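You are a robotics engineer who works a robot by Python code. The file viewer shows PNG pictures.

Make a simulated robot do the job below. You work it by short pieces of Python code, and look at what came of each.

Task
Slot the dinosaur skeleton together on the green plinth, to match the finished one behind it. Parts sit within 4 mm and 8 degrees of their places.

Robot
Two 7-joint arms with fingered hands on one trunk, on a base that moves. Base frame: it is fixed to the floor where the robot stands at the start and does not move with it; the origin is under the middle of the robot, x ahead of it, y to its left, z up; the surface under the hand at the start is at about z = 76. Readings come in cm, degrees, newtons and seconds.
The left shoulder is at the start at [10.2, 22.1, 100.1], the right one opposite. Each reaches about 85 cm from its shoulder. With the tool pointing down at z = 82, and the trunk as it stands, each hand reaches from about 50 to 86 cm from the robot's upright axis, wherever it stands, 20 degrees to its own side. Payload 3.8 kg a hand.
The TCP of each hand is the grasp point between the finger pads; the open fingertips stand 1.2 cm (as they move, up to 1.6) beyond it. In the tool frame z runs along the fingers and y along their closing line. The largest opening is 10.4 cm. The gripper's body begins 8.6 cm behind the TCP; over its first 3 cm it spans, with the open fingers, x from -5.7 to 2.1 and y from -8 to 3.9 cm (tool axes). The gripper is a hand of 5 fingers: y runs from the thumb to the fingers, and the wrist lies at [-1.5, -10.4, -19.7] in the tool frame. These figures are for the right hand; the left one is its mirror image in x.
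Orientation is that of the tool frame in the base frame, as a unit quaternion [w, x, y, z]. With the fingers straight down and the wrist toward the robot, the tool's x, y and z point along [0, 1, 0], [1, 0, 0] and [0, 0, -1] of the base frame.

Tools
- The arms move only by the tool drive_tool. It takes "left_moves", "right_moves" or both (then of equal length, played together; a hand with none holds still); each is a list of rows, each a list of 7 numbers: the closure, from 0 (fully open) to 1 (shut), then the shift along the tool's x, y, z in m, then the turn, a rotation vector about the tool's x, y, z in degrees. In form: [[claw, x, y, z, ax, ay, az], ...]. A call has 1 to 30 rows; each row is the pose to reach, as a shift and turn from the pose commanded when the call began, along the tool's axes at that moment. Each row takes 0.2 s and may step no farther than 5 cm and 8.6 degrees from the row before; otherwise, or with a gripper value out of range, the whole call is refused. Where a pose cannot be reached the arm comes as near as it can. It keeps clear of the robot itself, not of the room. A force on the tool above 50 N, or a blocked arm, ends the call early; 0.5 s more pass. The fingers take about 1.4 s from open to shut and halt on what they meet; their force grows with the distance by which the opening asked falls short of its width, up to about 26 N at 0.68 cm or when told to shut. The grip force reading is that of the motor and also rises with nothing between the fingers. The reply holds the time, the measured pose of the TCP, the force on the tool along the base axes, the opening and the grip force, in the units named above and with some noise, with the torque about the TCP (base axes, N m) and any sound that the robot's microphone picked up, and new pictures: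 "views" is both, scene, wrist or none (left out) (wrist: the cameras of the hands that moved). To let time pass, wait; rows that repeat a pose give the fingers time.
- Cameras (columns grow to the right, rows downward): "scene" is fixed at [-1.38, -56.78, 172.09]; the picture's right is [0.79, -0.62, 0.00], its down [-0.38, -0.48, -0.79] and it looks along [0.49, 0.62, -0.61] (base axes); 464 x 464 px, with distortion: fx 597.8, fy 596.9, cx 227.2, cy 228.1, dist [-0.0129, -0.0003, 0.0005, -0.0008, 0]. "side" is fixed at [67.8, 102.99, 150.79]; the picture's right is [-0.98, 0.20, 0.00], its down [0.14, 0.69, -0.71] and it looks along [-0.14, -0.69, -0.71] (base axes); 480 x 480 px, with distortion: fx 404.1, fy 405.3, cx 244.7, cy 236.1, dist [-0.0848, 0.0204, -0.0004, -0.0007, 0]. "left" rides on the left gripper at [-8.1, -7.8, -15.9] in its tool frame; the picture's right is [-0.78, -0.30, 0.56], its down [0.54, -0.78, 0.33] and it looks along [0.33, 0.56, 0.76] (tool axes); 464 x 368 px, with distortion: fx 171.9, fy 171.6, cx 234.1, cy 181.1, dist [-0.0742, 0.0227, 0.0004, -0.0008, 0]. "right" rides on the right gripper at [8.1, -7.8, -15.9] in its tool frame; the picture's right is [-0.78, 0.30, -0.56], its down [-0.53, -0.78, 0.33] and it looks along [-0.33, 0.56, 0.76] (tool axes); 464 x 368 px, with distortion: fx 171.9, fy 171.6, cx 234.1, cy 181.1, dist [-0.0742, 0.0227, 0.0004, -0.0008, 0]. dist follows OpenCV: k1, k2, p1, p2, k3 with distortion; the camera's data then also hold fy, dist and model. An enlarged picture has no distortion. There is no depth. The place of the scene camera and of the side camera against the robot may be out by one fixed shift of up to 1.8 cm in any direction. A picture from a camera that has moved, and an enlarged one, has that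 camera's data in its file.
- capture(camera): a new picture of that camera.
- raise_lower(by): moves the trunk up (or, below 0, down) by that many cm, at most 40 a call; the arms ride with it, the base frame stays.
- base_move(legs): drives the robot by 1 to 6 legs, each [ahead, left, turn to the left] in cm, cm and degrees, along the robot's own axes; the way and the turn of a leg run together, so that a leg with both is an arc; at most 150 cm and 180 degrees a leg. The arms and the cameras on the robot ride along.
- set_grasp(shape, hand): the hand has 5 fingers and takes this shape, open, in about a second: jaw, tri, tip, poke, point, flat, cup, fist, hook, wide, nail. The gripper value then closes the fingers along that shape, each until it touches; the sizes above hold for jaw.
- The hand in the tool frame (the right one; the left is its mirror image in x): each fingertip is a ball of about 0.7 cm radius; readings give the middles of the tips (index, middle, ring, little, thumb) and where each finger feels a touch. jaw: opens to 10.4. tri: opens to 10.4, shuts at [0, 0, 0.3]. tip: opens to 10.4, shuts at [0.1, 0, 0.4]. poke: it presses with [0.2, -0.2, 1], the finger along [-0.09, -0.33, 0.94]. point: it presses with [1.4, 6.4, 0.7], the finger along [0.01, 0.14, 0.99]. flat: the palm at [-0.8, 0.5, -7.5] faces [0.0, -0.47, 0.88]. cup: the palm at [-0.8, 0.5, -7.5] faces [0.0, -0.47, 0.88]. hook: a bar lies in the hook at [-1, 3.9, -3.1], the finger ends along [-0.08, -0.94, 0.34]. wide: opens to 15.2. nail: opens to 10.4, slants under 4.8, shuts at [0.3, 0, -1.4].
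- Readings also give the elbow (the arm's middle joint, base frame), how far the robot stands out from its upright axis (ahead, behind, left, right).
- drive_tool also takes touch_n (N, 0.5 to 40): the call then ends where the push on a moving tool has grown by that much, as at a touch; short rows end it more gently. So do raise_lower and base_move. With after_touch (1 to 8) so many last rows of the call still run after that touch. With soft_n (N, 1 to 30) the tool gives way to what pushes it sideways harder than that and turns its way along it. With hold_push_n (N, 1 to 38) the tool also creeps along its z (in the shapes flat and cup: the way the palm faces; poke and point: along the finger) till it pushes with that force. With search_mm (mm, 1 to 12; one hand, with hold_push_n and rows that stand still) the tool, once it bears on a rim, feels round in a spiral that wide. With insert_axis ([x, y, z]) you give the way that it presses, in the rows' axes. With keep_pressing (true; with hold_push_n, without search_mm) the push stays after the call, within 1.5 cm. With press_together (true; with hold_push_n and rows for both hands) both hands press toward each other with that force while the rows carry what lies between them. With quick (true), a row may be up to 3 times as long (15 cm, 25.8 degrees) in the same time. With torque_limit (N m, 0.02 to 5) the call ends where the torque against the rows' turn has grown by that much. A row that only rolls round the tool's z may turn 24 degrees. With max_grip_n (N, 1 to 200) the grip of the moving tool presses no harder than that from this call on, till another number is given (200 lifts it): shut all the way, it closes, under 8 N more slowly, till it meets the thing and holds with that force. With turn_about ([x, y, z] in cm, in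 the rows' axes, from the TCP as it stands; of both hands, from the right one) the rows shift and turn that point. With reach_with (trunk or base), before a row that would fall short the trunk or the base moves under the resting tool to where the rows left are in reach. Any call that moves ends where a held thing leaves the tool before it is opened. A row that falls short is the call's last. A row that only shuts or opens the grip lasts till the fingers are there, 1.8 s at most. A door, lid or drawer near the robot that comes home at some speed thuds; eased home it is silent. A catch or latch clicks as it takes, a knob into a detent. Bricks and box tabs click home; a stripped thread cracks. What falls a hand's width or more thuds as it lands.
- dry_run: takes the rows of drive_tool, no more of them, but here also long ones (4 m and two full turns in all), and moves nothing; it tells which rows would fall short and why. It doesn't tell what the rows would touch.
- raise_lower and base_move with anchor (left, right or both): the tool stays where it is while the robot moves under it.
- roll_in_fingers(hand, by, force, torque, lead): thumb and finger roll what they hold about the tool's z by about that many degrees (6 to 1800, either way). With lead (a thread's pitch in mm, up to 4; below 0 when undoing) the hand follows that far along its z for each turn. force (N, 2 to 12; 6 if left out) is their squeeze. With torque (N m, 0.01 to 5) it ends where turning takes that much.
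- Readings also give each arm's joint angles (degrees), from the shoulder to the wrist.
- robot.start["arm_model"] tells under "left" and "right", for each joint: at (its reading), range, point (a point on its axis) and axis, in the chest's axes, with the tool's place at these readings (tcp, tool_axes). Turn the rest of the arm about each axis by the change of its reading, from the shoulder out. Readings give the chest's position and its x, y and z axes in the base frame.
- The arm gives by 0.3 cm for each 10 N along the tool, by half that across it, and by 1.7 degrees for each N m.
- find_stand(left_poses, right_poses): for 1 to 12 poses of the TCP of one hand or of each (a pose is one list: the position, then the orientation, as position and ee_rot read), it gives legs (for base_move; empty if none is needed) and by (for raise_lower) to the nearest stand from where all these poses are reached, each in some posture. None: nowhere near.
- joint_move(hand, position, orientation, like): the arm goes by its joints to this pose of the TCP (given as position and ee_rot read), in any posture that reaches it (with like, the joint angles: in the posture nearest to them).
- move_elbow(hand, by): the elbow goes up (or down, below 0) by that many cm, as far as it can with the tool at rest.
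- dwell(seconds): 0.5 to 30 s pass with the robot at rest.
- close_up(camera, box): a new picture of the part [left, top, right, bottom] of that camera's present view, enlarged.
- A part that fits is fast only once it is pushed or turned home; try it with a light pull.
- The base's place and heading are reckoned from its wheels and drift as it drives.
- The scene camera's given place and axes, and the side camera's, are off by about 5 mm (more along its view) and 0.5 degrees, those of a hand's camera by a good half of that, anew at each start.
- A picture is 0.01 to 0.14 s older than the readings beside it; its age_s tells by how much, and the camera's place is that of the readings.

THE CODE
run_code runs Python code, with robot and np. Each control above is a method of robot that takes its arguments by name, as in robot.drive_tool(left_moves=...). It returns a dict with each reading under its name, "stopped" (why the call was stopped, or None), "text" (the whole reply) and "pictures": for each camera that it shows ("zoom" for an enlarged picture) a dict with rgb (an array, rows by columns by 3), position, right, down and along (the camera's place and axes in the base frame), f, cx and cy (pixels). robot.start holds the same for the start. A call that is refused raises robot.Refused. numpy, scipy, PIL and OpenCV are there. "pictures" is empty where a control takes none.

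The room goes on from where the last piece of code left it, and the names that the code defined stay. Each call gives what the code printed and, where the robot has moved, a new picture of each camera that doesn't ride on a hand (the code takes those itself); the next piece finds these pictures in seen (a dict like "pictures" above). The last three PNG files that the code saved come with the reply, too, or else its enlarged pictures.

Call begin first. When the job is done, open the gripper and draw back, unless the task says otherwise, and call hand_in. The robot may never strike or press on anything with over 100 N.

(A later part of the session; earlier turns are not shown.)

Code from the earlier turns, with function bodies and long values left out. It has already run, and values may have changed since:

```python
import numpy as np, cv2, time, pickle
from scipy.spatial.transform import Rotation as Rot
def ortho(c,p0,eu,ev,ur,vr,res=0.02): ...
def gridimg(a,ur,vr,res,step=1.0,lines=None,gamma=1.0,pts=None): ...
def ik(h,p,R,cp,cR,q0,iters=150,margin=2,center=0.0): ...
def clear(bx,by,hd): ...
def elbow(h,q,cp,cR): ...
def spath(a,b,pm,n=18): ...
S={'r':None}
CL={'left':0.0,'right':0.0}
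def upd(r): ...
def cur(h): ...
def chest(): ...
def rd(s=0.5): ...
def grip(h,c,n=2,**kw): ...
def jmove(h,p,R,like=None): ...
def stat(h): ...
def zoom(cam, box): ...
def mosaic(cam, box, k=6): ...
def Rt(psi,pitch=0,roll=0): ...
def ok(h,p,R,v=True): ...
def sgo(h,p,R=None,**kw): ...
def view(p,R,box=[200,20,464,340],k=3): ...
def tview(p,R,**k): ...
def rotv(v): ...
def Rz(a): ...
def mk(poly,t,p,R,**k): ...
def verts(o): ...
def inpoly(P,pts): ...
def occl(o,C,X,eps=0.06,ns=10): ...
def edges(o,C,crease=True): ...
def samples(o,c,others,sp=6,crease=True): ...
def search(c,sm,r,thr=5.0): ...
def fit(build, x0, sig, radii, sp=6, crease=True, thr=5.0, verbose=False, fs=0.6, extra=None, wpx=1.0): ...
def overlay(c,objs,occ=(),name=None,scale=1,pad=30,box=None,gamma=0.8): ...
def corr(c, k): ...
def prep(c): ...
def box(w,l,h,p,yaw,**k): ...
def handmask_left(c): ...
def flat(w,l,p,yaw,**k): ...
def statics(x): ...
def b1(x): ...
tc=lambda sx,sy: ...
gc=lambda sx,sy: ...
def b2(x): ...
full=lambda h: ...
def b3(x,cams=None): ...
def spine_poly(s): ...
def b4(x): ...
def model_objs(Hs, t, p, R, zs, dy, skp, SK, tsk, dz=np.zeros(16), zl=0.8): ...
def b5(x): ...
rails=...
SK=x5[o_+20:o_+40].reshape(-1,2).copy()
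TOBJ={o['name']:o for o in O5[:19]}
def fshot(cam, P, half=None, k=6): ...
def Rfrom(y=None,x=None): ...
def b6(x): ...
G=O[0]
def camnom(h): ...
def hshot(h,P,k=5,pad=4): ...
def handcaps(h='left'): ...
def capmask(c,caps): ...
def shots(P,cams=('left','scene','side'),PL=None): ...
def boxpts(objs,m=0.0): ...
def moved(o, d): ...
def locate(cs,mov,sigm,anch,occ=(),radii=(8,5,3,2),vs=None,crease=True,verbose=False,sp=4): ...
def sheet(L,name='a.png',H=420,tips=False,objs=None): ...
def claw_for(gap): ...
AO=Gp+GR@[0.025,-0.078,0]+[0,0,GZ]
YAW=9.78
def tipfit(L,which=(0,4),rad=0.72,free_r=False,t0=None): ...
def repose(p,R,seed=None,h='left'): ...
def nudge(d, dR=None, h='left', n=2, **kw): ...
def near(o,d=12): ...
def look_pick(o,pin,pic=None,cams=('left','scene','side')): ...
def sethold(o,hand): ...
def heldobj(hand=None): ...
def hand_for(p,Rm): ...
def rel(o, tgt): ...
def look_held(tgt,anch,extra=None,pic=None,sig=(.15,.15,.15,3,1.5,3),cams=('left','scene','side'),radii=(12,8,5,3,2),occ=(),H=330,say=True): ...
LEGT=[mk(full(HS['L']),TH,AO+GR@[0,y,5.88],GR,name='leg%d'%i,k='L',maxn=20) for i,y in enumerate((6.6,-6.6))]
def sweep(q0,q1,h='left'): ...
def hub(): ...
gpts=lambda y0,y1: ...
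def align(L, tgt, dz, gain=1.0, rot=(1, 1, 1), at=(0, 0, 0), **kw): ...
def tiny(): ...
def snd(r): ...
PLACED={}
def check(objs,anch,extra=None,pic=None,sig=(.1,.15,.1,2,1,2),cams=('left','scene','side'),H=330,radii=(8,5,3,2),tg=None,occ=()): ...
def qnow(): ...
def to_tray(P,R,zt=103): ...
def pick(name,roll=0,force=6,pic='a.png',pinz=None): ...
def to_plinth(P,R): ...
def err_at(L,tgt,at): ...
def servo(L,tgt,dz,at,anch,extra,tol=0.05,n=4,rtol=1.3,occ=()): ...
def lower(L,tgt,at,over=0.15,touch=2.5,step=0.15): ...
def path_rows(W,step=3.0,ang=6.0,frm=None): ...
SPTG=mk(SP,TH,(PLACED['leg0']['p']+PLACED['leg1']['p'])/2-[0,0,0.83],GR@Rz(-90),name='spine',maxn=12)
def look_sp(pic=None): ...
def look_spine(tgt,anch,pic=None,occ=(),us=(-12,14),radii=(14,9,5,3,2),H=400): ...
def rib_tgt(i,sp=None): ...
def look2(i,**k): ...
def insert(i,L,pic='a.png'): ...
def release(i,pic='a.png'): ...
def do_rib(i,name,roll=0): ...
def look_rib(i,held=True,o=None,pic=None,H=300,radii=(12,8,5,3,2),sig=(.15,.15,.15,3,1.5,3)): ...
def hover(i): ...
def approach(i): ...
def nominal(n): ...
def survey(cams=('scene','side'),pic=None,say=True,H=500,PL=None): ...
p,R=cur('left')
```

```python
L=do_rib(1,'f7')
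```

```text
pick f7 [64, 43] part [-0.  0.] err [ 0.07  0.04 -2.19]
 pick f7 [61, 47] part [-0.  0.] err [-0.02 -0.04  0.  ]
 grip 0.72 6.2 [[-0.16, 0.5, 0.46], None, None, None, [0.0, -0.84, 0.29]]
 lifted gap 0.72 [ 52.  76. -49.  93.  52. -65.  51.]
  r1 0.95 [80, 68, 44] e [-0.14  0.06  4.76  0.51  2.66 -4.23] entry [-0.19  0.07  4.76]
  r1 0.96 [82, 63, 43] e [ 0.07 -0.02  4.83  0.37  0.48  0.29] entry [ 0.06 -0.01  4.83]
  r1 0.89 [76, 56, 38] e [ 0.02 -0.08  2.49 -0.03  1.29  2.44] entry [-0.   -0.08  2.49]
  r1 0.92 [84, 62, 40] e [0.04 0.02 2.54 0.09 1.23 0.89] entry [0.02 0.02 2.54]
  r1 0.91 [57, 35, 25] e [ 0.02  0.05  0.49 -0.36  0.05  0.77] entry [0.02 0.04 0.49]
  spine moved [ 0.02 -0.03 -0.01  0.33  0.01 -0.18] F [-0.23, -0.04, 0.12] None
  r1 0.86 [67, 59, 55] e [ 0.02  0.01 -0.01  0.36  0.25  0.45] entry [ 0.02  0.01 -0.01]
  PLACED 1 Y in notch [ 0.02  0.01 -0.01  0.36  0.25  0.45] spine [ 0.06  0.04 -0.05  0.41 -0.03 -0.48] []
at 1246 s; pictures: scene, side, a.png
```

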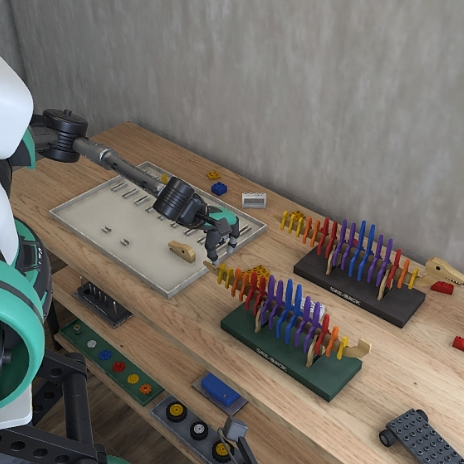

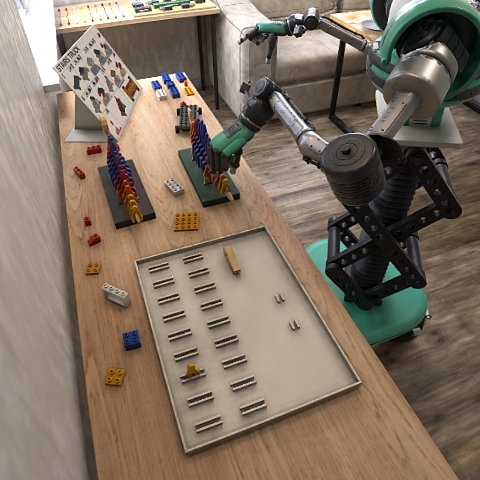

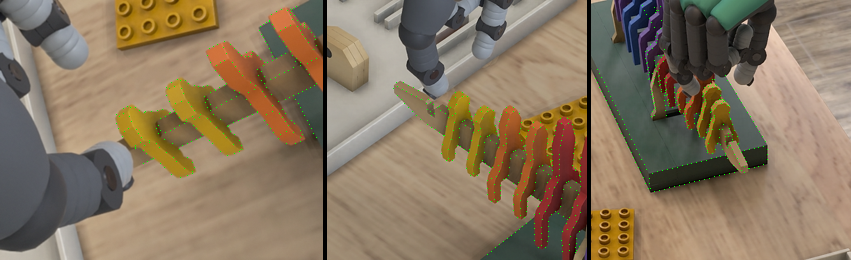

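```python
L=do_rib(0,'f2')
```

```text
left stopped: None err 0.42 cm 0.26 deg [56.31, 19.99, 100.11] [  56.   57.  -56.  130.   35. -105.   89.] [-0.3, -0.3, 0.4]
left stopped: None err 0.51 cm 0.23 deg [63.97, 32.49, 102.88] [ 53.  78. -46. 121.  51. -84.  70.] [0.8, 0.4, 0.0]
 pick f2 [69, 45] part [0. 0.] err [ 0.13  0.1  -2.13]
 pick f2 [59, 48] part [0.01 0.01] err [ 0.07 -0.04 -0.03]
 grip 0.43 6.2 [[-0.05, 0.52, 0.44], None, None, None, [0.01, -0.78, 0.29]]
 lifted gap 0.44 [ 44.  99. -59.  76.  92. -38.  15.]
 hub [ 62.  81. -45. 115.  59. -86.  61.]
  r0 0.90 [80, 68, 38] e [-0.11  0.01  4.53 -0.27  2.42 -0.8 ] entry [-0.16  0.01  4.54]
  r0 0.93 [82, 62, 42] e [ 0.02  0.08  2.67 -0.12  1.15  1.01] entry [0.   0.08 2.67]
  r0 0.91 [71, 57, 42] e [ 0.07 -0.03  2.48 -0.15  1.1   1.17] entry [ 0.06 -0.04  2.48]
  r0 0.86 [51, 31, 25] e [0.05 0.02 0.57 1.13 1.78 0.59] entry [0.02 0.04 0.57]
  spine moved [ 0.02  0.   -0.01  0.48  0.01 -0.07] F [-0.17, 0.22, 0.33] None
  r0 0.82 [66, 55, 55] e [0.02 0.01 0.   0.3  0.42 0.41] entry [0.01 0.02 0.  ]
  PLACED 0 Y in notch [0.02 0.01 0.   0.3  0.42 0.41] spine [ 0.06  0.05 -0.05  0.5  -0.02 -0.49] []
at 1296 s; pictures: scene, side, a.png
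```

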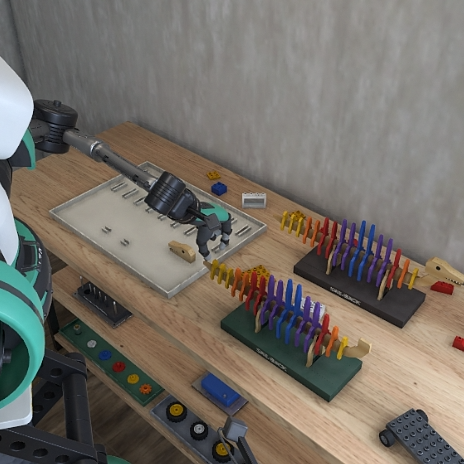

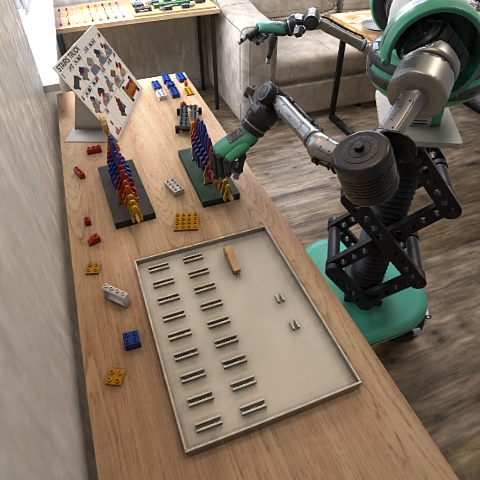

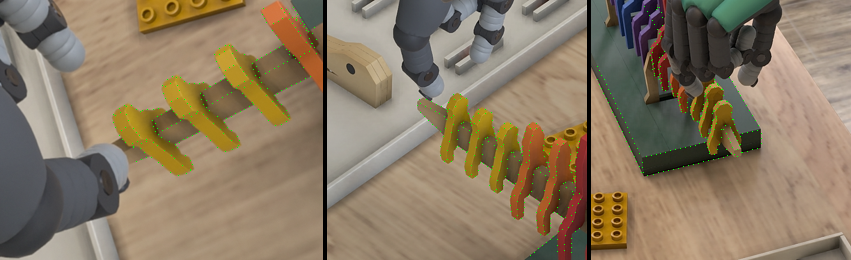

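```python
p,R=cur('left'); sgo('left',[p[0]+2,p[1]+3,100],Rt(YAW)); sgo('left',(62,28,102),Rt(YAW))
upd(robot.set_grasp(shape='tri',hand='left')); CL['left']=0; grip('left',0.66,n=3); print(S['r']['left_finger_gap'])
o=dict(TOBJ['skullT'],maxn=25); GP_=np.array([3.0,0,1.9]); pin=o['p']+o['R']@GP_; Rg=Rt(YAW-180); PC3=np.array([-0.03,-0.05,0.3]); Pg=pin-Rg@PC3
def skull_tgt(sp=None):
    sp=PLACED['spine'] if sp is None else sp; return mk(SK,1.63,sp['p']+sp['R']@[14.055,0,5.912],sp['R'],name='skull',maxn=25)
t=skull_tgt(); Pp=t['p']+t['R']@GP_-Rt(YAW)@PC3; print(Pg,Pp)
WOUT=[((60,30,101),Rt(-30)),((57,33,100),Rt(-80)),((55,38,98),Rt(-130)),((Pg[0],Pg[1],92),Rt(YAW-179.5))]
print(robot.dry_run(left_moves=path_rows(WOUT+[(Pg,Rt(YAW-179.5))],step=8,ang=15))['text'])
print(robot.dry_run(left_moves=path_rows([((66,10,102),Rt(YAW)),((65,-8,99),Rt(YAW)),(Pp+[0,0,5],Rt(YAW)),(Pp,Rt(YAW))],step=5,ang=15))['text'])
cp,cR=chest()
for P,R,sd in [(Pg,Rg,[36,79,-67,76,104,-89,-158]),(Pp,Rt(YAW),[68,-7,-77,49,23,-83,89]),(Pp+[0,0,5],Rt(YAW),[68,-7,-77,49,23,-83,89])]:
    q,e=ik('left',P,R,cp,cR,sd,iters=80,center=3); print(np.round(q),round(e,2),np.round(elbow('left',q,cp,cR)))
tiny()
```

```text
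3.55
[58.014 38.367 78.732] [ 61.845 -15.015  91.378]
every row is in reach
left fingertips at the last pose, as now bent (base frame): [[55.4, 38.8, 78.2], [55.7, 37.0, 78.2], [59.1, 36.0, 84.1], [59.4, 35.0, 84.8], [60.5, 38.8, 78.3]]
every row is in reach
left fingertips at the last pose, as now bent (base frame): [[64.4, -15.5, 90.8], [64.1, -13.7, 90.8], [60.7, -12.7, 96.7], [60.4, -11.6, 97.4], [59.2, -15.5, 90.9]]
[  55.   53.  -70.   60.   97.  -99. -146.] 0.0 [ 40.  50. 111.]
[ 86. -21. -98.  23.  51. -72.  89.] 0.2 [ 37.  14. 119.]
[ 81. -18. -75.  31.  31. -83.  82.] 0.0 [ 38.  15. 118.]
at 1304 s; pictures: scene, side, t.png
```

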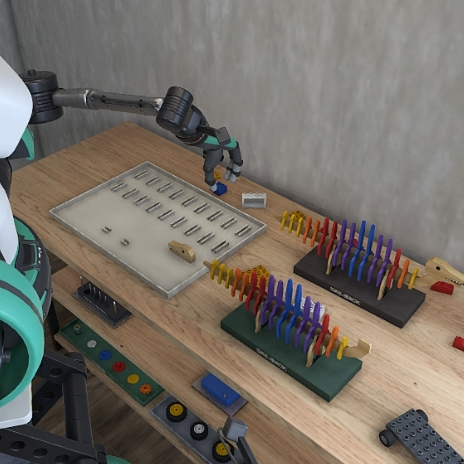

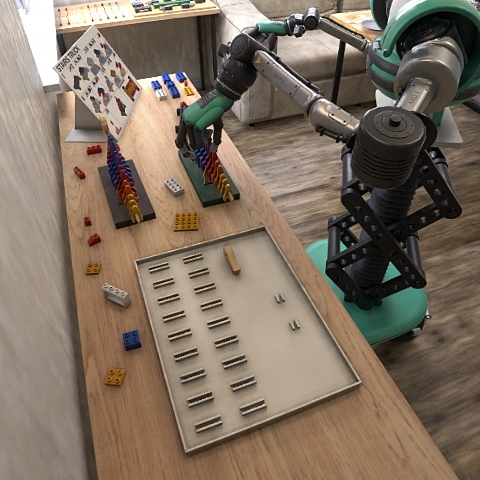

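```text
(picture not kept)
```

```python
RL=-12
Rg=Rt(YAW-180,0,RL); Rp=Rt(YAW,0,RL); Pg=pin-Rg@PC3; Pp=t['p']+t['R']@GP_-Rp@PC3
for P,R,sd in [(Pg,Rg,[36,79,-67,76,104,-89,-158]),(Pg+[0,0,12],Rg,[36,79,-67,76,104,-89,-158]),(Pp,Rp,[68,-7,-77,49,23,-83,89]),(Pp+[0,0,6],Rp,[68,-7,-77,49,23,-83,89])]:
    q,e=ik('left',P,R,cp,cR,sd,iters=80,center=3); print(np.round(q),round(e,2),np.round(elbow('left',q,cp,cR)))
WOUT=[((60,31,101),Rt(-30,0,-4)),((57,35,100),Rt(-80,0,-8)),((55,39,98),Rt(-130,0,RL)),((Pg[0],Pg[1],92),Rt(YAW-179.5,0,RL))]
print(robot.dry_run(left_moves=path_rows(WOUT+[(Pg,Rt(YAW-179.5,0,RL))],step=8,ang=15))['text'])
print(robot.dry_run(left_moves=path_rows([((66,10,102),Rp),((65,-8,99),Rp),(Pp+[0,0,5],Rp),(Pp,Rp)],step=5,ang=15))['text']); tiny()
```

```text
[  59.   48.  -76.   56.   92. -103. -138.] 0.0 [ 42.  47. 111.]
[  77.   59.  -88.   73.  105. -110. -129.] 0.0 [ 42.  51. 118.]
[ 71.  -6. -74.  51.  24. -77.  94.] 0.0 [ 40.  20. 112.]
[ 76.  -5. -72.  56.  27. -84.  93.] 0.0 [ 41.  20. 115.]
every row is in reach
left fingertips at the last pose, as now bent (base frame): [[55.4, 38.8, 78.4], [55.7, 37.1, 78.0], [59.3, 34.9, 83.4], [59.6, 33.7, 83.9], [60.5, 38.8, 78.3]]
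every row is in reach
left fingertips at the last pose, as now bent (base frame): [[64.4, -15.5, 91.0], [64.1, -13.8, 90.6], [60.5, -11.6, 96.0], [60.2, -10.4, 96.5], [59.2, -15.5, 90.9]]
at 1306 s; pictures: scene, side, t.png
```

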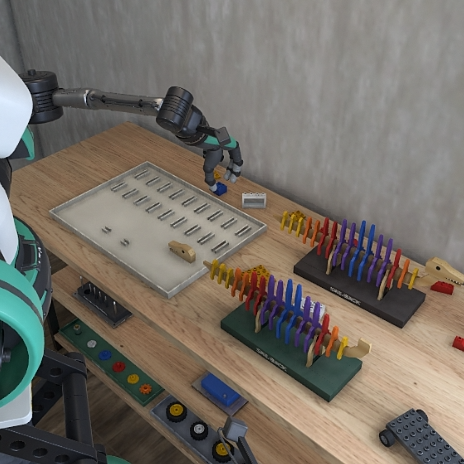

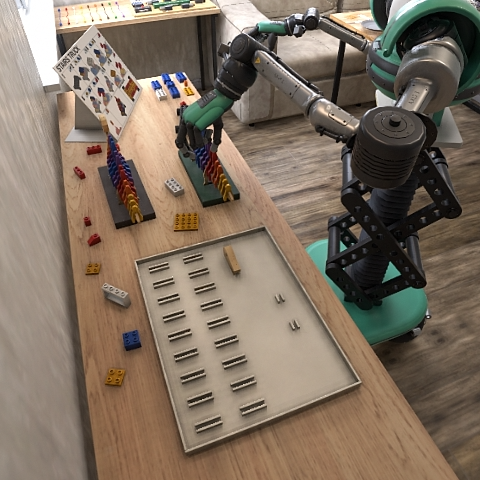

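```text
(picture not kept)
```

```python
for p,R in WOUT: sgo('left',p,R,step=3,ang=6)
stat('left'); sgo('left',Pg+[0,0,7],Rg,step=2); r=sgo('left',Pg+[0,0,3.2],Rg,step=1,touch_n=3); print(r['stopped'])
def look_sk(pic=None):
    cs=shots(boxpts([o],1.5)); L=locate(cs,[o],[.05,.05,.02,.2,.2,.5],[],rails); p,R=L['left']; o2=L['objs'][0]; e=o2['p']+o2['R']@GP_-(p+R@PC3)
    print(L['q'],L['x'][:6],'err',e@o['R']); L['err']=e
    if pic: sheet(L,pic,H=350)
    return L
L=look_sk(); e=L['err']; assert np.linalg.norm(e[:2])<0.6
nudge([e[0],e[1],0],n=1); r=nudge([0,0,e[2]],step=0.5,touch_n=3); print(r['stopped']); stat('left')
L=look_sk('a.png')
WBACK=[((Pg[0],Pg[1]+1,92),Rg),((55,39,99),Rt(-130,0,RL)),((57,35,101),Rt(-80,0,RL)),((61,30,102),Rt(-30,0,RL)),((66,12,103),Rp),((65,-8,100),Rp),(Pp+[0,0,6],Rp),(Pp,Rp)]
print(robot.dry_run(left_moves=path_rows(WBACK,step=8,ang=15))['text'])
```

```text
left [57.87, 38.13, 91.79] [-0.064, 0.763, -0.638, -0.081] q [  67.   59.  -71.   75.   99. -116. -126.] elb [41.47, 51.58, 115.72] F [0.6, -0.1, 0.0] gap 3.57 0.0 chest [5.75, 16.2, 122.54]
None
left:[(146, 182), (0, 0)] scene:[(122, 139), (0, 0)] side:[(160, 178), (0, 0)] [ 0.009 -0.008 -0.    -0.001 -0.082  0.016] err [-0.169 -0.132 -3.205]
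None
left [58.16, 38.31, 78.78] [-0.069, 0.761, -0.64, -0.081] q [  62.   48.  -80.   57.   95. -102. -137.] elb [42.29, 47.1, 111.23] F [0.6, 1.2, 0.1] gap 3.57 0.1 chest [5.76, 16.2, 122.55]
left:[(27, 187), (0, 0)] scene:[(32, 48), (0, 0)] side:[(159, 175), (0, 0)] [ 0.004 -0.001  0.001 -0.003 -0.032  0.011] err [-0.058  0.042  0.161]
every row is in reach
left fingertips at the last pose, as now bent (base frame): [[64.6, -15.4, 91.4], [64.3, -13.7, 91.1], [60.6, -11.4, 96.5], [60.3, -10.2, 96.9], [59.4, -15.4, 91.4]]
at 1327 s; pictures: scene, side, a.png
```

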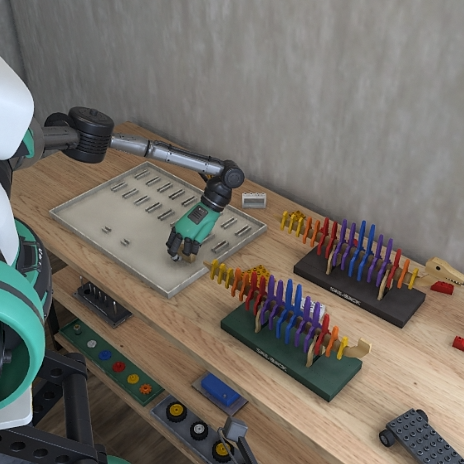

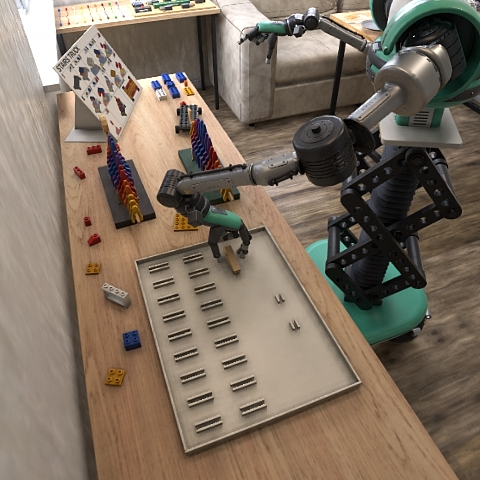

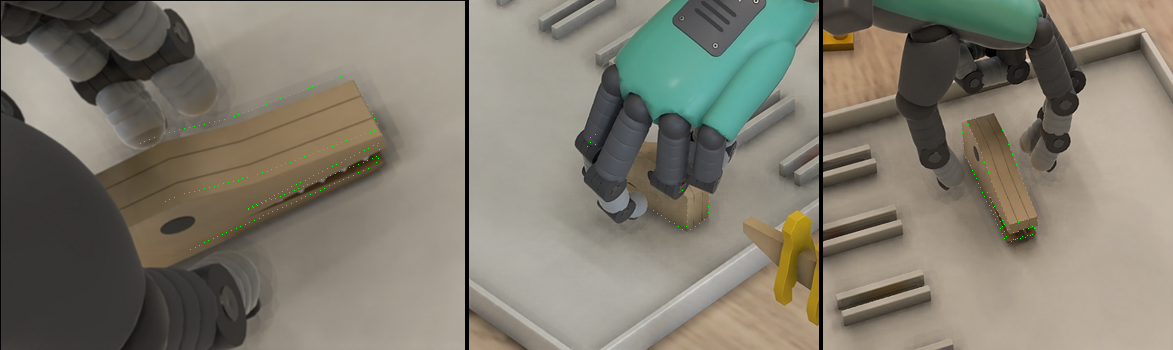

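```python
r=grip('left',1.0,n=4,max_grip_n=10); print(r['left_finger_gap'],r['left_finger_force'],r.get('left_touch'))
tc_=r['left_touch']; assert tc_[0] and tc_[1] and tc_[4]
sethold(dict(o,piv=tuple(GP_)),(Pg,Rg))
nudge([0,0,2.0],step=0.5,n=1); r=rd(1); print(r['left_mean force'],r.get('left_touch'))
for p,R in WBACK[:4]:
    r=sgo('left',p,R,step=2.0,ang=4); assert not r['stopped']
del TOBJ['skullT']
sgo('left',(63,22,106),Rp,step=2,ang=4); stat('left')
Rv=Rt(YAW-10,0,-85); Pv=(62,8,110)
print(robot.dry_run(left_moves=path_rows([(Pv,Rv),((66,12,103),Rp),((65,-8,100),Rp),(Pp+[0,0,6],Rp),(Pp,Rp)],step=8,ang=15))['text']); tiny()
```

```text
0.93 10.1 [[-0.97, 0.68, 0.41], [0.89, 0.67, 0.41], None, None, [0.02, -0.98, 0.31]]
[-0.23, -0.21, -0.3] [[-0.89, 0.64, 0.39], [0.94, 0.71, 0.35], None, None, [0.01, -0.98, 0.21]]
left [63.02, 22.08, 106.08] [0.081, 0.642, 0.76, -0.066] q [ 76.  70. -66. 122.  53. -83.  85.] elb [38.52, 55.63, 119.83] F [-1.1, 0.2, -0.9] gap 0.97 10.6 chest [5.9, 16.26, 122.75]
every row is in reach
left fingertips at the last pose, as now bent (base frame): [[62.8, -15.9, 91.2], [62.6, -14.1, 90.8], [60.5, -11.4, 97.3], [60.1, -10.2, 97.4], [60.1, -15.4, 91.1]]
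at 1349 s; pictures: scene, side, t.png
```

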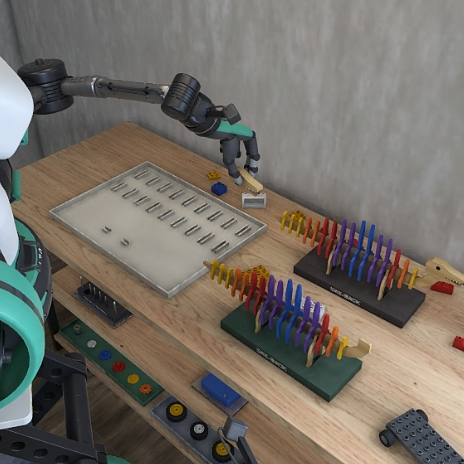

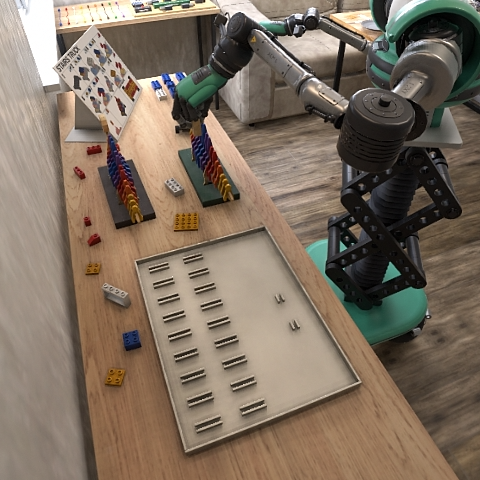

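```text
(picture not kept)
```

```python
Rv=Rt(YAW-25,0,-92); Pv=(62,8,111)
if 'every row' not in robot.dry_run(left_moves=path_rows([(Pv,Rv),((66,12,103),Rp),((65,-8,100),Rp),(Pp+[0,0,6],Rp),(Pp,Rp)],step=8,ang=15))['text']: Rv=Rt(YAW-10,0,-85); Pv=(62,8,110); print('fallback')
sgo('left',Pv,Rv,step=2,ang=4); stat('left')
def multi(cs,o0,anch,sig,starts,good=0.75,extra_mov=(),sig2=(),radii=(14,10,6,4,3,2)):
    best=None
    for d in starts:
        L=locate(cs,[moved(o0,np.array(d,float))]+list(extra_mov),list(sig)+list(sig2),anch,radii=radii); per=L['inf']['per']
        L['fr']=[(sum(a[3] for a in per if a[0]==c and a[1]==0),sum(a[2] for a in per if a[0]==c and a[1]==0)) for c in range(len(cs))]
        L['ratio']=sum(a for a,b in L['fr'])/max(1,sum(b for a,b in L['fr']))
        if best is None or L['ratio']>best['ratio']: best=L
        if best['ratio']>good: break
    return best
STARTS=[(0,0,0,0,0,0),(0,.2,0,0,0,0),(0,-.2,0,0,0,0),(0,0,0,4,0,0),(0,0,0,-4,0,0),(0,0,0,0,3,0),(0,0,0,0,-3,0),(0,0,.2,0,0,0),(0,0,-.2,0,0,0),(0,0,0,0,0,3),(0,0,0,0,0,-3)]
cs=shots(boxpts([heldobj()],1.0)); L=multi(cs,heldobj(),[],(.2,.2,.2,3,2,3),STARTS); print(L['fr'],L['x'][:6])
s_=L['objs'][0]; ur,vr=(-0.7,5),(-1.4,1.4)
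im=gridimg(ortho(L['cams'][1],s_['p'],s_['R'][:,0],-s_['R'][:,1],ur,vr,0.008),ur,vr,0.008,step=0.5,gamma=0.7)
sheet(L,'a.png',H=350); im.save('b.png'); print((L['cams'][1]['position']-s_['p'])@s_['R'])
```

```text
left [61.77, 7.8, 110.81] [-0.435, -0.553, -0.423, 0.571] q [ 26.  56. -30. 106. 136. -17.  15.] elb [34.79, 54.14, 107.01] F [-0.6, 0.0, -0.9] gap 0.97 9.9 chest [5.9, 16.26, 122.72]
[(167, 180), (197, 213), (135, 143)] [ 0.081 -0.21  -0.007 -0.656  1.023 -2.419]
[ 78.184 -39.301 -62.947]
at 1357 s; pictures: scene, side, a.png, b.png
```

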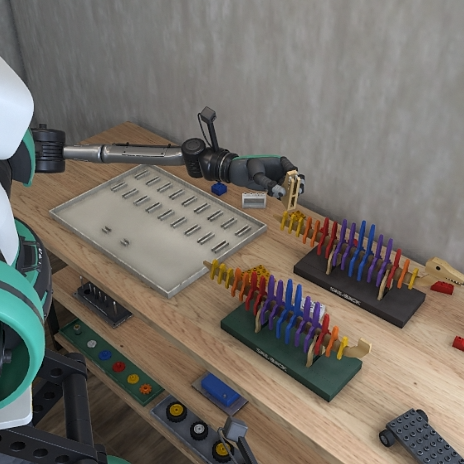

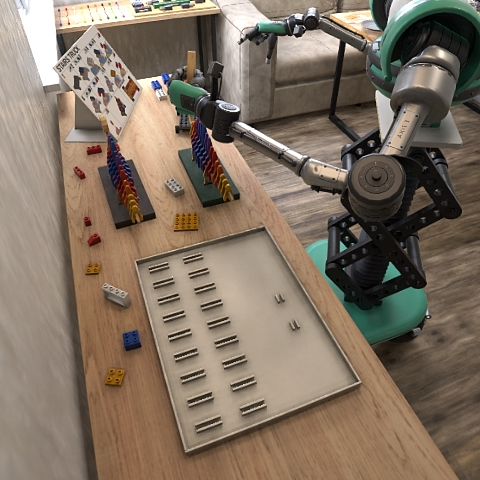

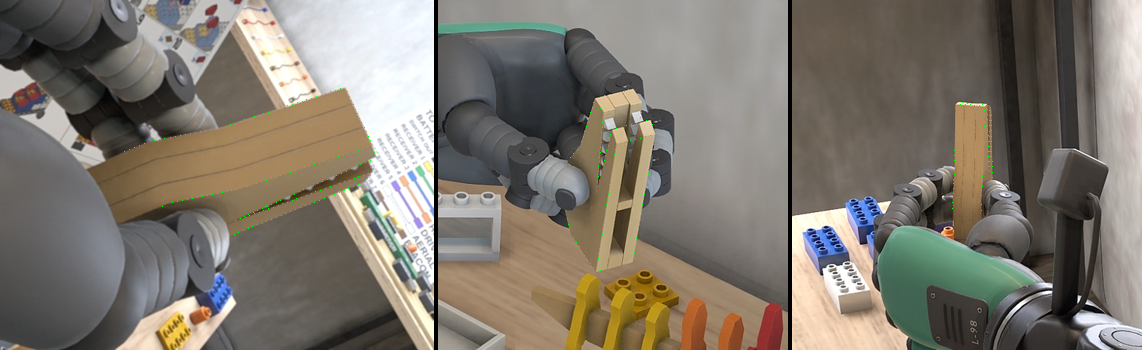

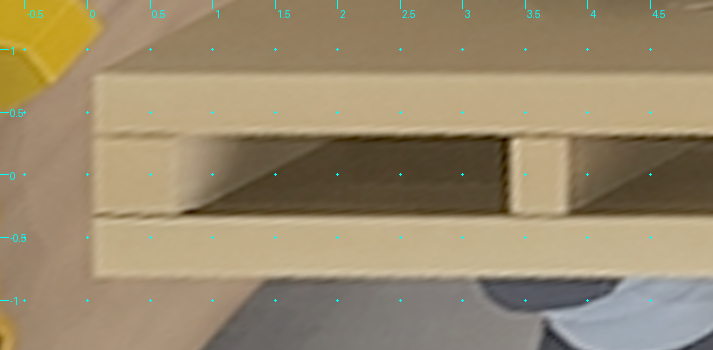

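```python
sethold(L['objs'][0],L['left'])
sgo('left',(66,12,104),Rp,step=2,ang=4); sgo('left',(65,-8,100),Rp,step=2)
t=skull_tgt(); p,R=hand_for(t['p']+[0,0,3.0],t['R']); print(p,np.degrees(Rot.from_matrix(R@Rp.T).as_rotvec()))
sgo('left',p+[0,0,2],Rp,step=1.5); sgo('left',p,Rp,step=1); stat('left')
SAT=(2.05,0,0)
def look_skull(pic=None,held=True,o0=None,H=400):
    sp=PLACED['spine']; oo=heldobj() if held else o0
    cs=shots(np.vstack([boxpts([oo],0.5),[sp['p']+sp['R']@[u,s,w] for u in(10,18) for s in(-1.5,1.5) for w in(0,7)]]))
    spn=dict(sp,piv=(16.1,0,7),maxn=30,filt=lambda X,sp=sp:((X-sp['p'])@sp['R'])[:,0]>9)
    L=multi(cs,heldobj() if held else o0,[G]+[PLACED[n] for n in('leg1',)],(.15,.15,.15,3,2,3),STARTS,extra_mov=[spn],sig2=(.08,.12,.1,.7,.4,.3),radii=(12,8,5,3,2,2))
    s2=L['objs'][1]; L['tgt']=t=skull_tgt(s2); L['e']=rel(L['objs'][0],t)
    if held and L['ratio']>0.7: sethold(L['objs'][0],L['left'])
    L['post']=(s2['p']+s2['R']@[16.1,0,7.25]-sp['p']-sp['R']@[16.1,0,7.25])@sp['R']
    per=L['inf']['per']; print(' skull %.2f'%L['ratio'],[a for a,b in L['fr']],[(a[3],a[2]) for a in per if a[1]==1],'e',np.round(L['e'],2),'socket',np.round(err_at(L,t,SAT),3),'post moved',np.round(L['post'],2))
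    if pic: sheet(L,pic,H=H)
    return L
L=look_skull('a.png')
```

```text
[ 62.028 -15.     94.384] [-1.099 -0.825  2.019]
left [62.24, -15.24, 94.43] [0.08, 0.638, 0.763, -0.068] q [ 87.  -5. -97.  52.  49. -73. 103.] elb [42.15, 20.0, 118.84] F [0.2, 0.2, -0.5] gap 0.84 10.3 chest [5.75, 16.4, 122.81]
 skull 0.92 [160, 194, 44] [(32, 34), (163, 232), (73, 109)] e [ 0.18  0.24  2.96 -0.66  1.29 -2.46] socket [0.18  0.147 2.917] post moved [-0.    0.    0.03]
at 1372 s; pictures: scene, side, a.png
```

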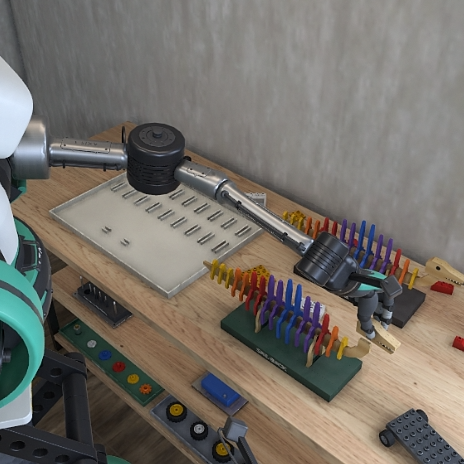

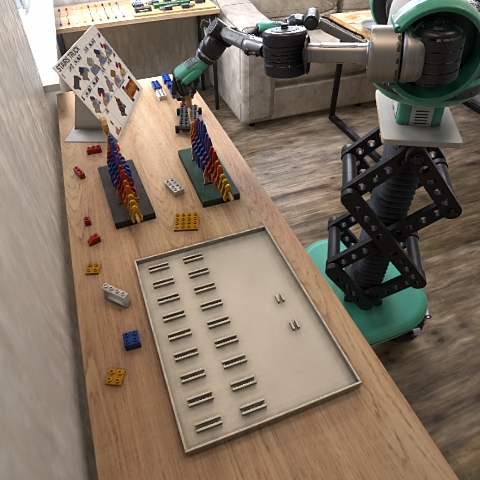

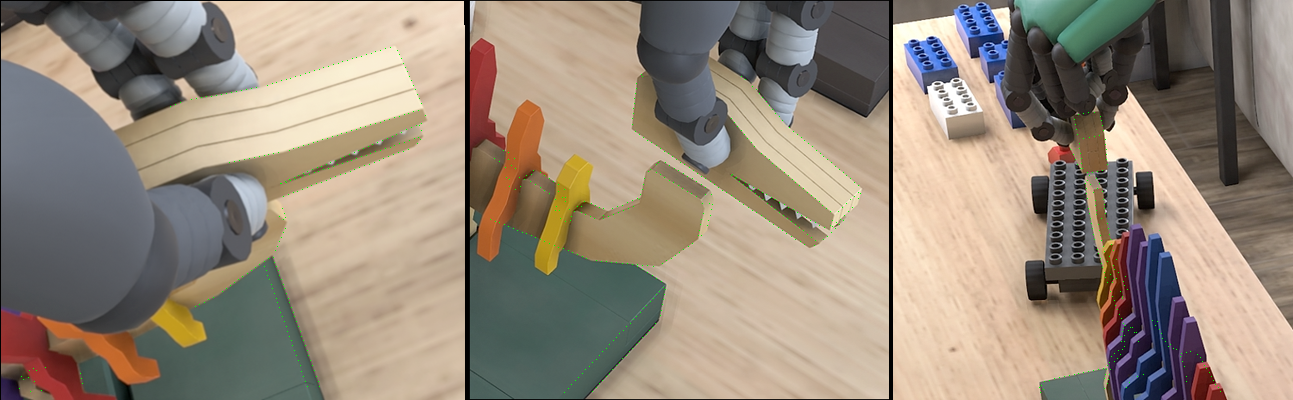

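```python
def sk_servo(L,dz=1.58,n=8):
    for i in range(n):
        e=err_at(L,L['tgt'],SAT); a=L['e'][3:]
        if abs(e[0])<0.07 and abs(e[1])<0.02 and abs(e[2]-dz)<0.1 and abs(a[2])<0.9 and np.abs(a[:2]).max()<1.6: return L,True
        align(L,L['tgt'],dz,gain=0.8,rot=tuple(float(abs(v)>0.6) for v in a),at=SAT,step=0.5,n=3); L=look_skull(); assert L['ratio']>0.7
    return L,False
L,good=sk_servo(L); print(good); sheet(L,H=300)
```

```text
skull 0.89 [155, 186, 40] [(6, 8), (127, 188), (66, 96)] e [ 0.01 -0.03  1.57 -1.32  0.78 -0.54] socket [ 0.012 -0.052  1.547] post moved [-0.    0.    0.05]
 skull 0.92 [170, 185, 45] [(7, 10), (126, 186), (62, 94)] e [ 0.03  0.02  1.58 -0.73 -0.92 -1.65] socket [ 0.026 -0.037  1.614] post moved [-0.01  0.01  0.03]
 skull 0.92 [167, 178, 44] [(2, 2), (126, 187), (63, 96)] e [-0.02 -0.05  1.66  0.65  1.17  1.44] socket [-0.025  0.003  1.615] post moved [-0.01  0.01  0.03]
 skull 0.93 [168, 185, 46] [(2, 2), (127, 186), (61, 95)] e [-0.05  0.04  1.57  0.53  0.25 -0.43] socket [-0.047  0.022  1.56 ] post moved [-0.01  0.    0.03]
 skull 0.93 [166, 187, 44] [(128, 186), (63, 97)] e [ 0.06 -0.01  1.59  0.42  0.29 -0.39] socket [ 0.059 -0.023  1.579] post moved [-0.01  0.    0.03]
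 skull 0.94 [167, 188, 45] [(9, 10), (125, 186), (62, 94)] e [-0.01  0.1   1.61 -0.29  0.25 -1.63] socket [-0.011  0.04   1.599] post moved [-0.01  0.01  0.03]
 skull 0.79 [110, 172, 47] [(4, 6), (127, 187), (63, 96)] e [ 0.01 -0.03  1.53  1.23  0.26  1.87] socket [0.004 0.04  1.519] post moved [-0.   -0.    0.04]
 skull 0.92 [163, 184, 46] [(3, 4), (125, 186), (63, 96)] e [-0.03  0.02  1.63 -0.45 -0.11 -1.04] socket [-0.028 -0.021  1.63 ] post moved [-0.01  0.01  0.03]
False
at 1397 s; pictures: scene, side, a.png
```

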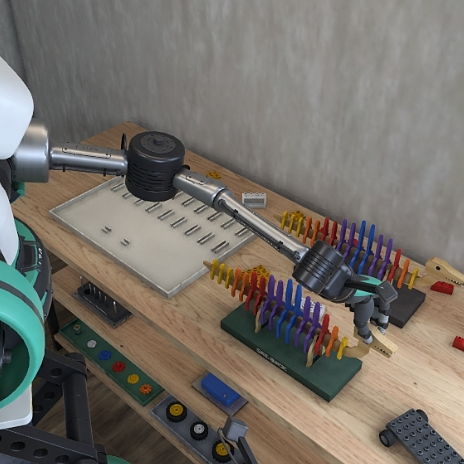

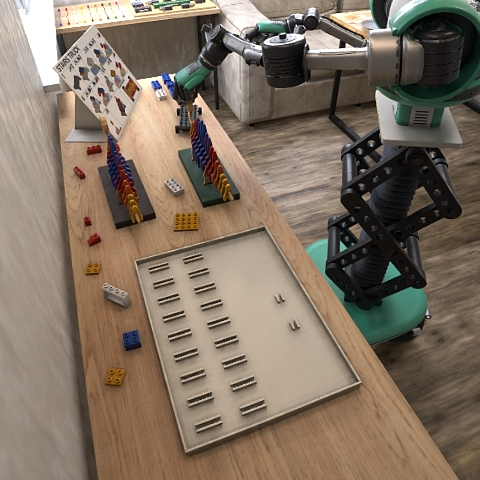

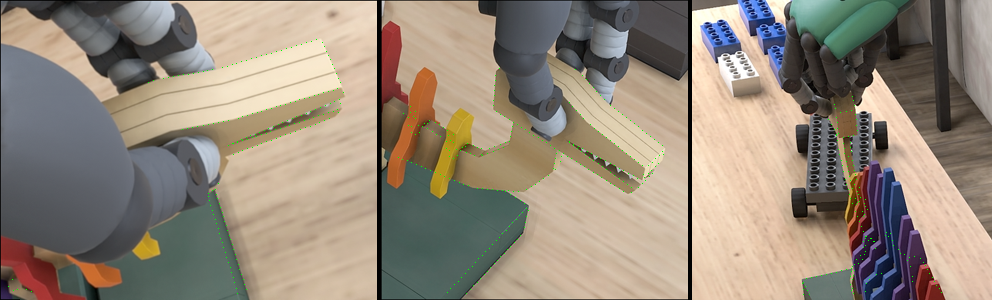

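```python
r=nudge([0,0,-0.5],step=0.05,touch_n=2.5); print(r['stopped'],rd(1)['left_mean force'])
L=look_skull('a.png',H=300)
```

```text
None [0.13, -0.33, 1.25]
 skull 0.93 [164, 188, 42] [(119, 180), (64, 97)] e [-0.04 -0.11  1.35  1.25  0.51 -0.36] socket [-0.039 -0.122  1.332] post moved [-0.03  0.05 -0.07]
at 1405 s; pictures: scene, side, a.png
```

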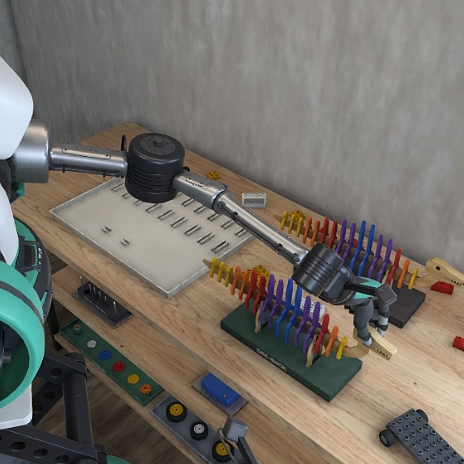

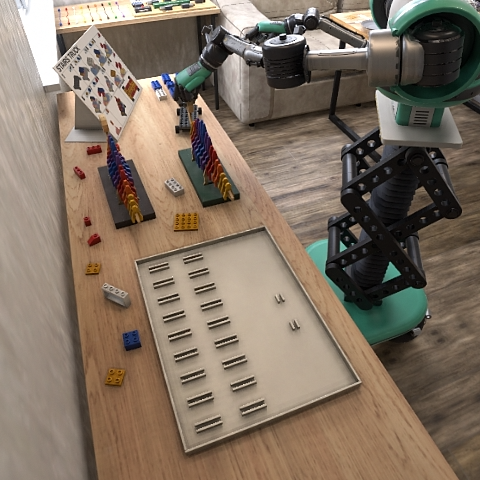

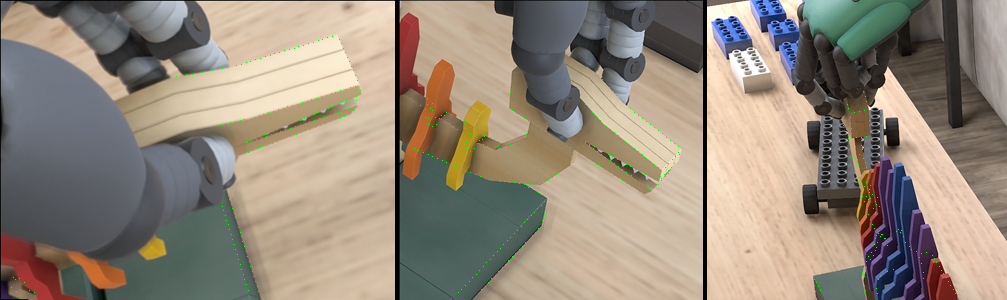

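```python
def sk_try(L,n=10):
    for i in range(n):
        e=err_at(L,L['tgt'],SAT); Rs=L['tgt']['R']; pz=L['post'][2]
        if e[2]<1.22: return L,True
        touching=e[2]<1.37
        if abs(e[1])<0.022 and abs(e[0])<0.1 and not (touching and pz<-0.03): d=[0,-e[1],-(e[2]-1.34)-0.16]
        elif touching and pz<-0.01: d=[-e[0]*0.7,-e[1]*0.9,0.03-pz+0.06]
        else: d=[-e[0]*0.7,-e[1]*0.9,np.clip(1.37-e[2],-0.2,0.05)]
        r=nudge(Rs@np.array(d),n=3); print('  move',np.round(d,3),r['left_mean force']); L=look_skull(); assert L['ratio']>0.65
    return L,err_at(L,L['tgt'],SAT)[2]<1.22
L,good=sk_try(L,8); print(good); sheet(L,H=300)
```

```text
move [0.028 0.11  0.155] [0.11, 0.19, 1.06]
 skull 0.92 [164, 181, 45] [(118, 181), (60, 96)] e [-0.04 -0.09  1.38  1.2   0.4  -0.46] socket [-0.045 -0.105  1.362] post moved [-0.02  0.15  0.02]
  move [0.031 0.095 0.008] [0.41, -0.06, 1.23]
 skull 0.89 [146, 188, 46] [(124, 191), (60, 94)] e [-0.05  0.01  1.37  2.33  0.63 -1.91] socket [-0.054 -0.054  1.345] post moved [0.01 0.29 0.03]
  move [0.038 0.049 0.025] [-0.08, -0.23, 1.21]
 skull 0.94 [173, 183, 45] [(123, 185), (61, 96)] e [-0.04 -0.07  1.38  1.07  0.6  -0.38] socket [-0.044 -0.085  1.359] post moved [-0.01  0.27  0.01]
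  move [0.031 0.076 0.011] [0.11, -0.3, 0.56]
 skull 0.94 [172, 188, 44] [(2, 5), (125, 191), (63, 96)] e [-0.04  0.    1.38  1.56  0.57 -1.68] socket [-0.04  -0.057  1.358] post moved [0.04 0.32 0.01]
  move [0.028 0.051 0.012] [-0.11, 0.22, 0.86]
 skull 0.93 [169, 187, 44] [(123, 191), (63, 97)] e [-0.03  0.01  1.38  1.26  0.48 -1.82] socket [-0.03  -0.058  1.36 ] post moved [0.08 0.31 0.01]
  move [0.021 0.052 0.01 ] [0.06, -0.06, 0.38]
 skull 0.94 [174, 187, 44] [(3, 4), (127, 187), (58, 94)] e [ 0.16  0.25  1.38 -0.84  0.5   0.08] socket [0.162 0.248 1.364] post moved [-0.06  0.12  0.04]
  move [-0.114 -0.223  0.006] [-0.27, -0.35, 0.03]
 skull 0.94 [166, 191, 46] [(123, 184), (59, 95)] e [-0.01  0.06  1.41 -0.24  0.87 -1.38] socket [-0.012  0.008  1.378] post moved [-0.03  0.1   0.04]
  move [ 0.    -0.008 -0.198] [0.12, -0.11, 1.12]
 skull 0.94 [180, 182, 45] [(124, 185), (62, 96)] e [ 0.    0.01  1.39  0.09  0.8  -0.56] socket [ 0.004 -0.008  1.365] post moved [ 0.05  0.16 -0.02]
False
at 1430 s; pictures: scene, side, a.png
```

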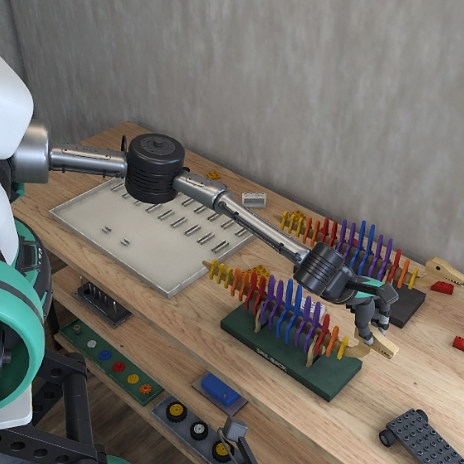

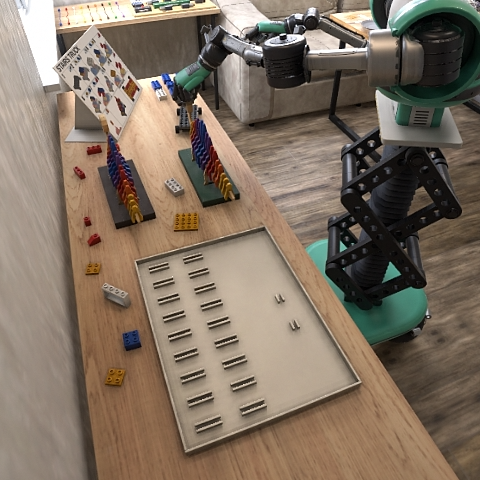

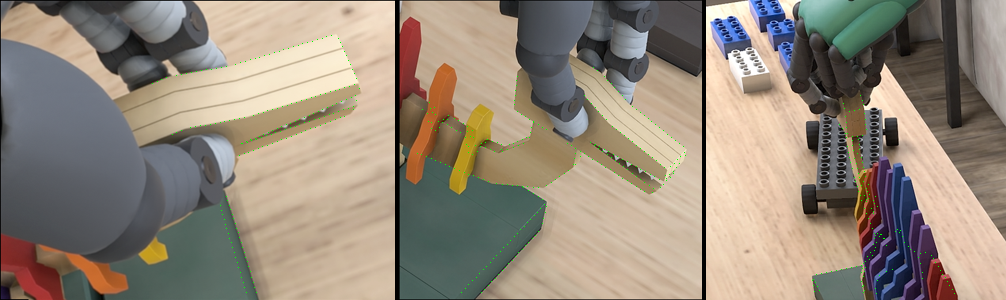

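```python
nudge([0,0,0.7],step=0.2,n=2)
L=survey(say=False); print('worst rib',max((np.linalg.norm(rel(PLACED['r%d'%i],rib_tgt(i))[:3]),i) for i in range(16)))
L=look_skull()
ZT=1.355
def edges_at(L):
    o=L['objs'][0]; t=L['tgt']; f=lambda q:((o['p']+o['R']@np.array(q,float)-t['p'])@t['R'])-[2.05,0,ZT]
    return f((2.05,-0.32,0)),f((2.05,0.32,0))
def sk_to(L,th,E1,gain=1.0,rot=True,**kw):
    # roll th; lower edge to E1=(du,y,z) about the post's top centre
    o=L['objs'][0]; t=L['tgt']; ph=L['left'][0]; Rw=t['R']@rotv([th,0,0]); rv=Rot.from_matrix(Rw@o['R'].T).as_rotvec()*gain*(1 if rot else 0); dR=Rot.from_rotvec(rv).as_matrix()
    a0=o['p']+o['R']@[2.05,-0.32,0]; a1=t['p']+t['R']@(np.array(E1,float)+[2.05,0,ZT]); d=a1+dR@(ph-a0)-ph
    r=nudge(d,dR,n=3,**kw); L=look_skull(); assert L['ratio']>0.65; e1,e2=edges_at(L); print('   low edge',np.round(e1,3),'high edge',np.round(e2,3),'F',r['left_mean force']); return L
p,R=cur('left'); print(ok('left',p,L['tgt']['R']@rotv([13,0,0])@L['tgt']['R'].T@R))
L=sk_to(L,13,(0,-0.45,0.5))
L=sk_to(L,13,(0,-0.45,0.15),gain=0.6)
sheet(L,H=330)
```

```text
spine [ 0.07 -0.06 -0.03  0.13 -0.08  0.05] 474 / 569
worst rib (np.float64(0.0510542990580258), 7)
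 skull 0.94 [163, 185, 46] [(11, 11), (132, 198), (67, 98)] e [ 0.01  0.11  1.91 -0.54  0.62 -1.51] socket [0.005 0.056 1.889] post moved [-0.02  0.03  0.02]
True
 skull 0.88 [166, 151, 42] [(41, 45), (125, 181), (66, 100)] e [ 0.04 -0.08  1.89 13.71 -1.   -0.52] socket [ 0.04  -0.103  1.919] post moved [-0.02  0.03  0.03]
   low edge [ 0.038 -0.414  0.488] high edge [0.042 0.208 0.639] F [-0.33, 0.41, 0.04]
 skull 0.88 [166, 151, 44] [(36, 36), (119, 173), (65, 99)] e [-0.01 -0.28  1.57 13.02 -0.12 -0.02] socket [-0.015 -0.281  1.574] post moved [-0.02  0.03  0.02]
   low edge [-0.015 -0.593  0.147] high edge [-0.015  0.03   0.291] F [-0.3, 0.17, -0.04]
at 1446 s; pictures: scene, side, a.png
```

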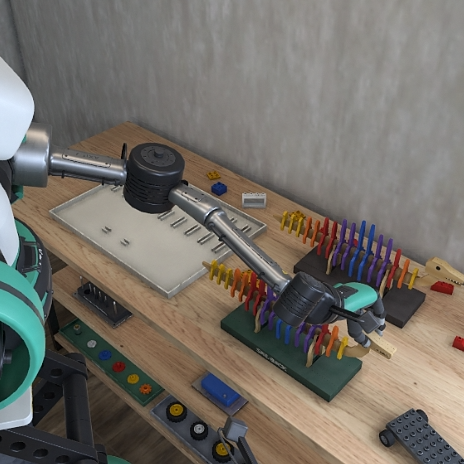

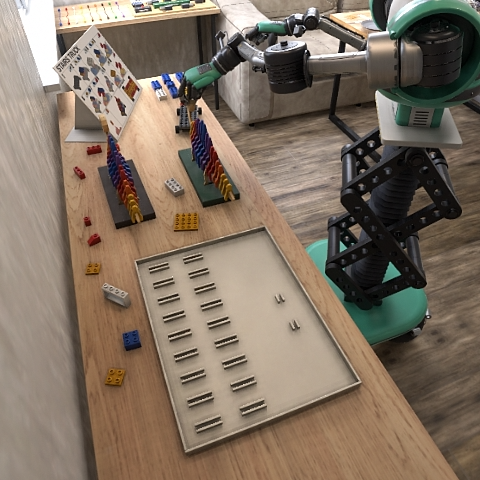

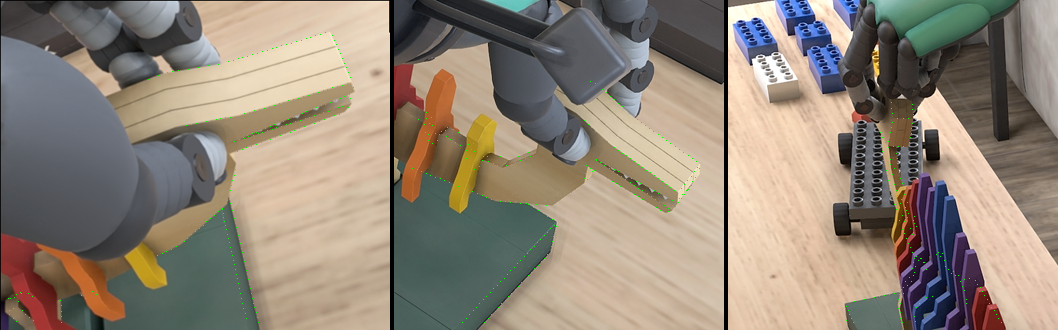

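```python
for i in range(3):
    L=sk_to(L,13,(0,-0.47,-0.075),rot=False); e1,e2=edges_at(L)
    if e1[2]<-0.045 and e2[2]>0.03: break
print('post',L['post'])
for i in range(5):
    e1,e2=edges_at(L); Rs=L['tgt']['R']
    r=nudge(Rs@np.array([-e1[0]*0.5,0.09,(-0.075-e1[2])*0.7]),n=3); L=look_skull(); e1,e2=edges_at(L); print('   low',np.round(e1,3),'high',np.round(e2,3),r['left_mean force'])
    if L['post'][1]>0.11 or e1[1]>-0.2: break
sheet(L,H=300)
```

```text
skull 0.89 [169, 152, 45] [(31, 32), (112, 170), (63, 97)] e [ 0.01 -0.13  1.33 12.97 -0.17 -0.05] socket [ 0.015 -0.129  1.339] post moved [-0.03  0.02  0.02]
   low edge [ 0.015 -0.441 -0.088] high edge [0.015 0.183 0.056] F [0.4, -0.42, -0.43]
post [-0.025  0.024  0.017]
 skull 0.89 [163, 151, 46] [(32, 33), (111, 172), (63, 96)] e [ 0.01 -0.    1.32 12.95 -0.19 -0.08] socket [ 0.007 -0.007  1.326] post moved [-0.02  0.04  0.03]
   low [ 0.007 -0.319 -0.101] high [0.007 0.305 0.043] [-0.29, -0.23, -0.24]
 skull 0.88 [162, 149, 44] [(41, 50), (121, 175), (63, 95)] e [-0.03  0.    1.35 13.28 -0.24 -0.13] socket [-0.029 -0.004  1.358] post moved [-0.02  0.11  0.05]
   low [-0.029 -0.316 -0.07 ] high [-0.028  0.307  0.077] [0.24, 0.07, -0.58]
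at 1455 s; pictures: scene, side, a.png
```

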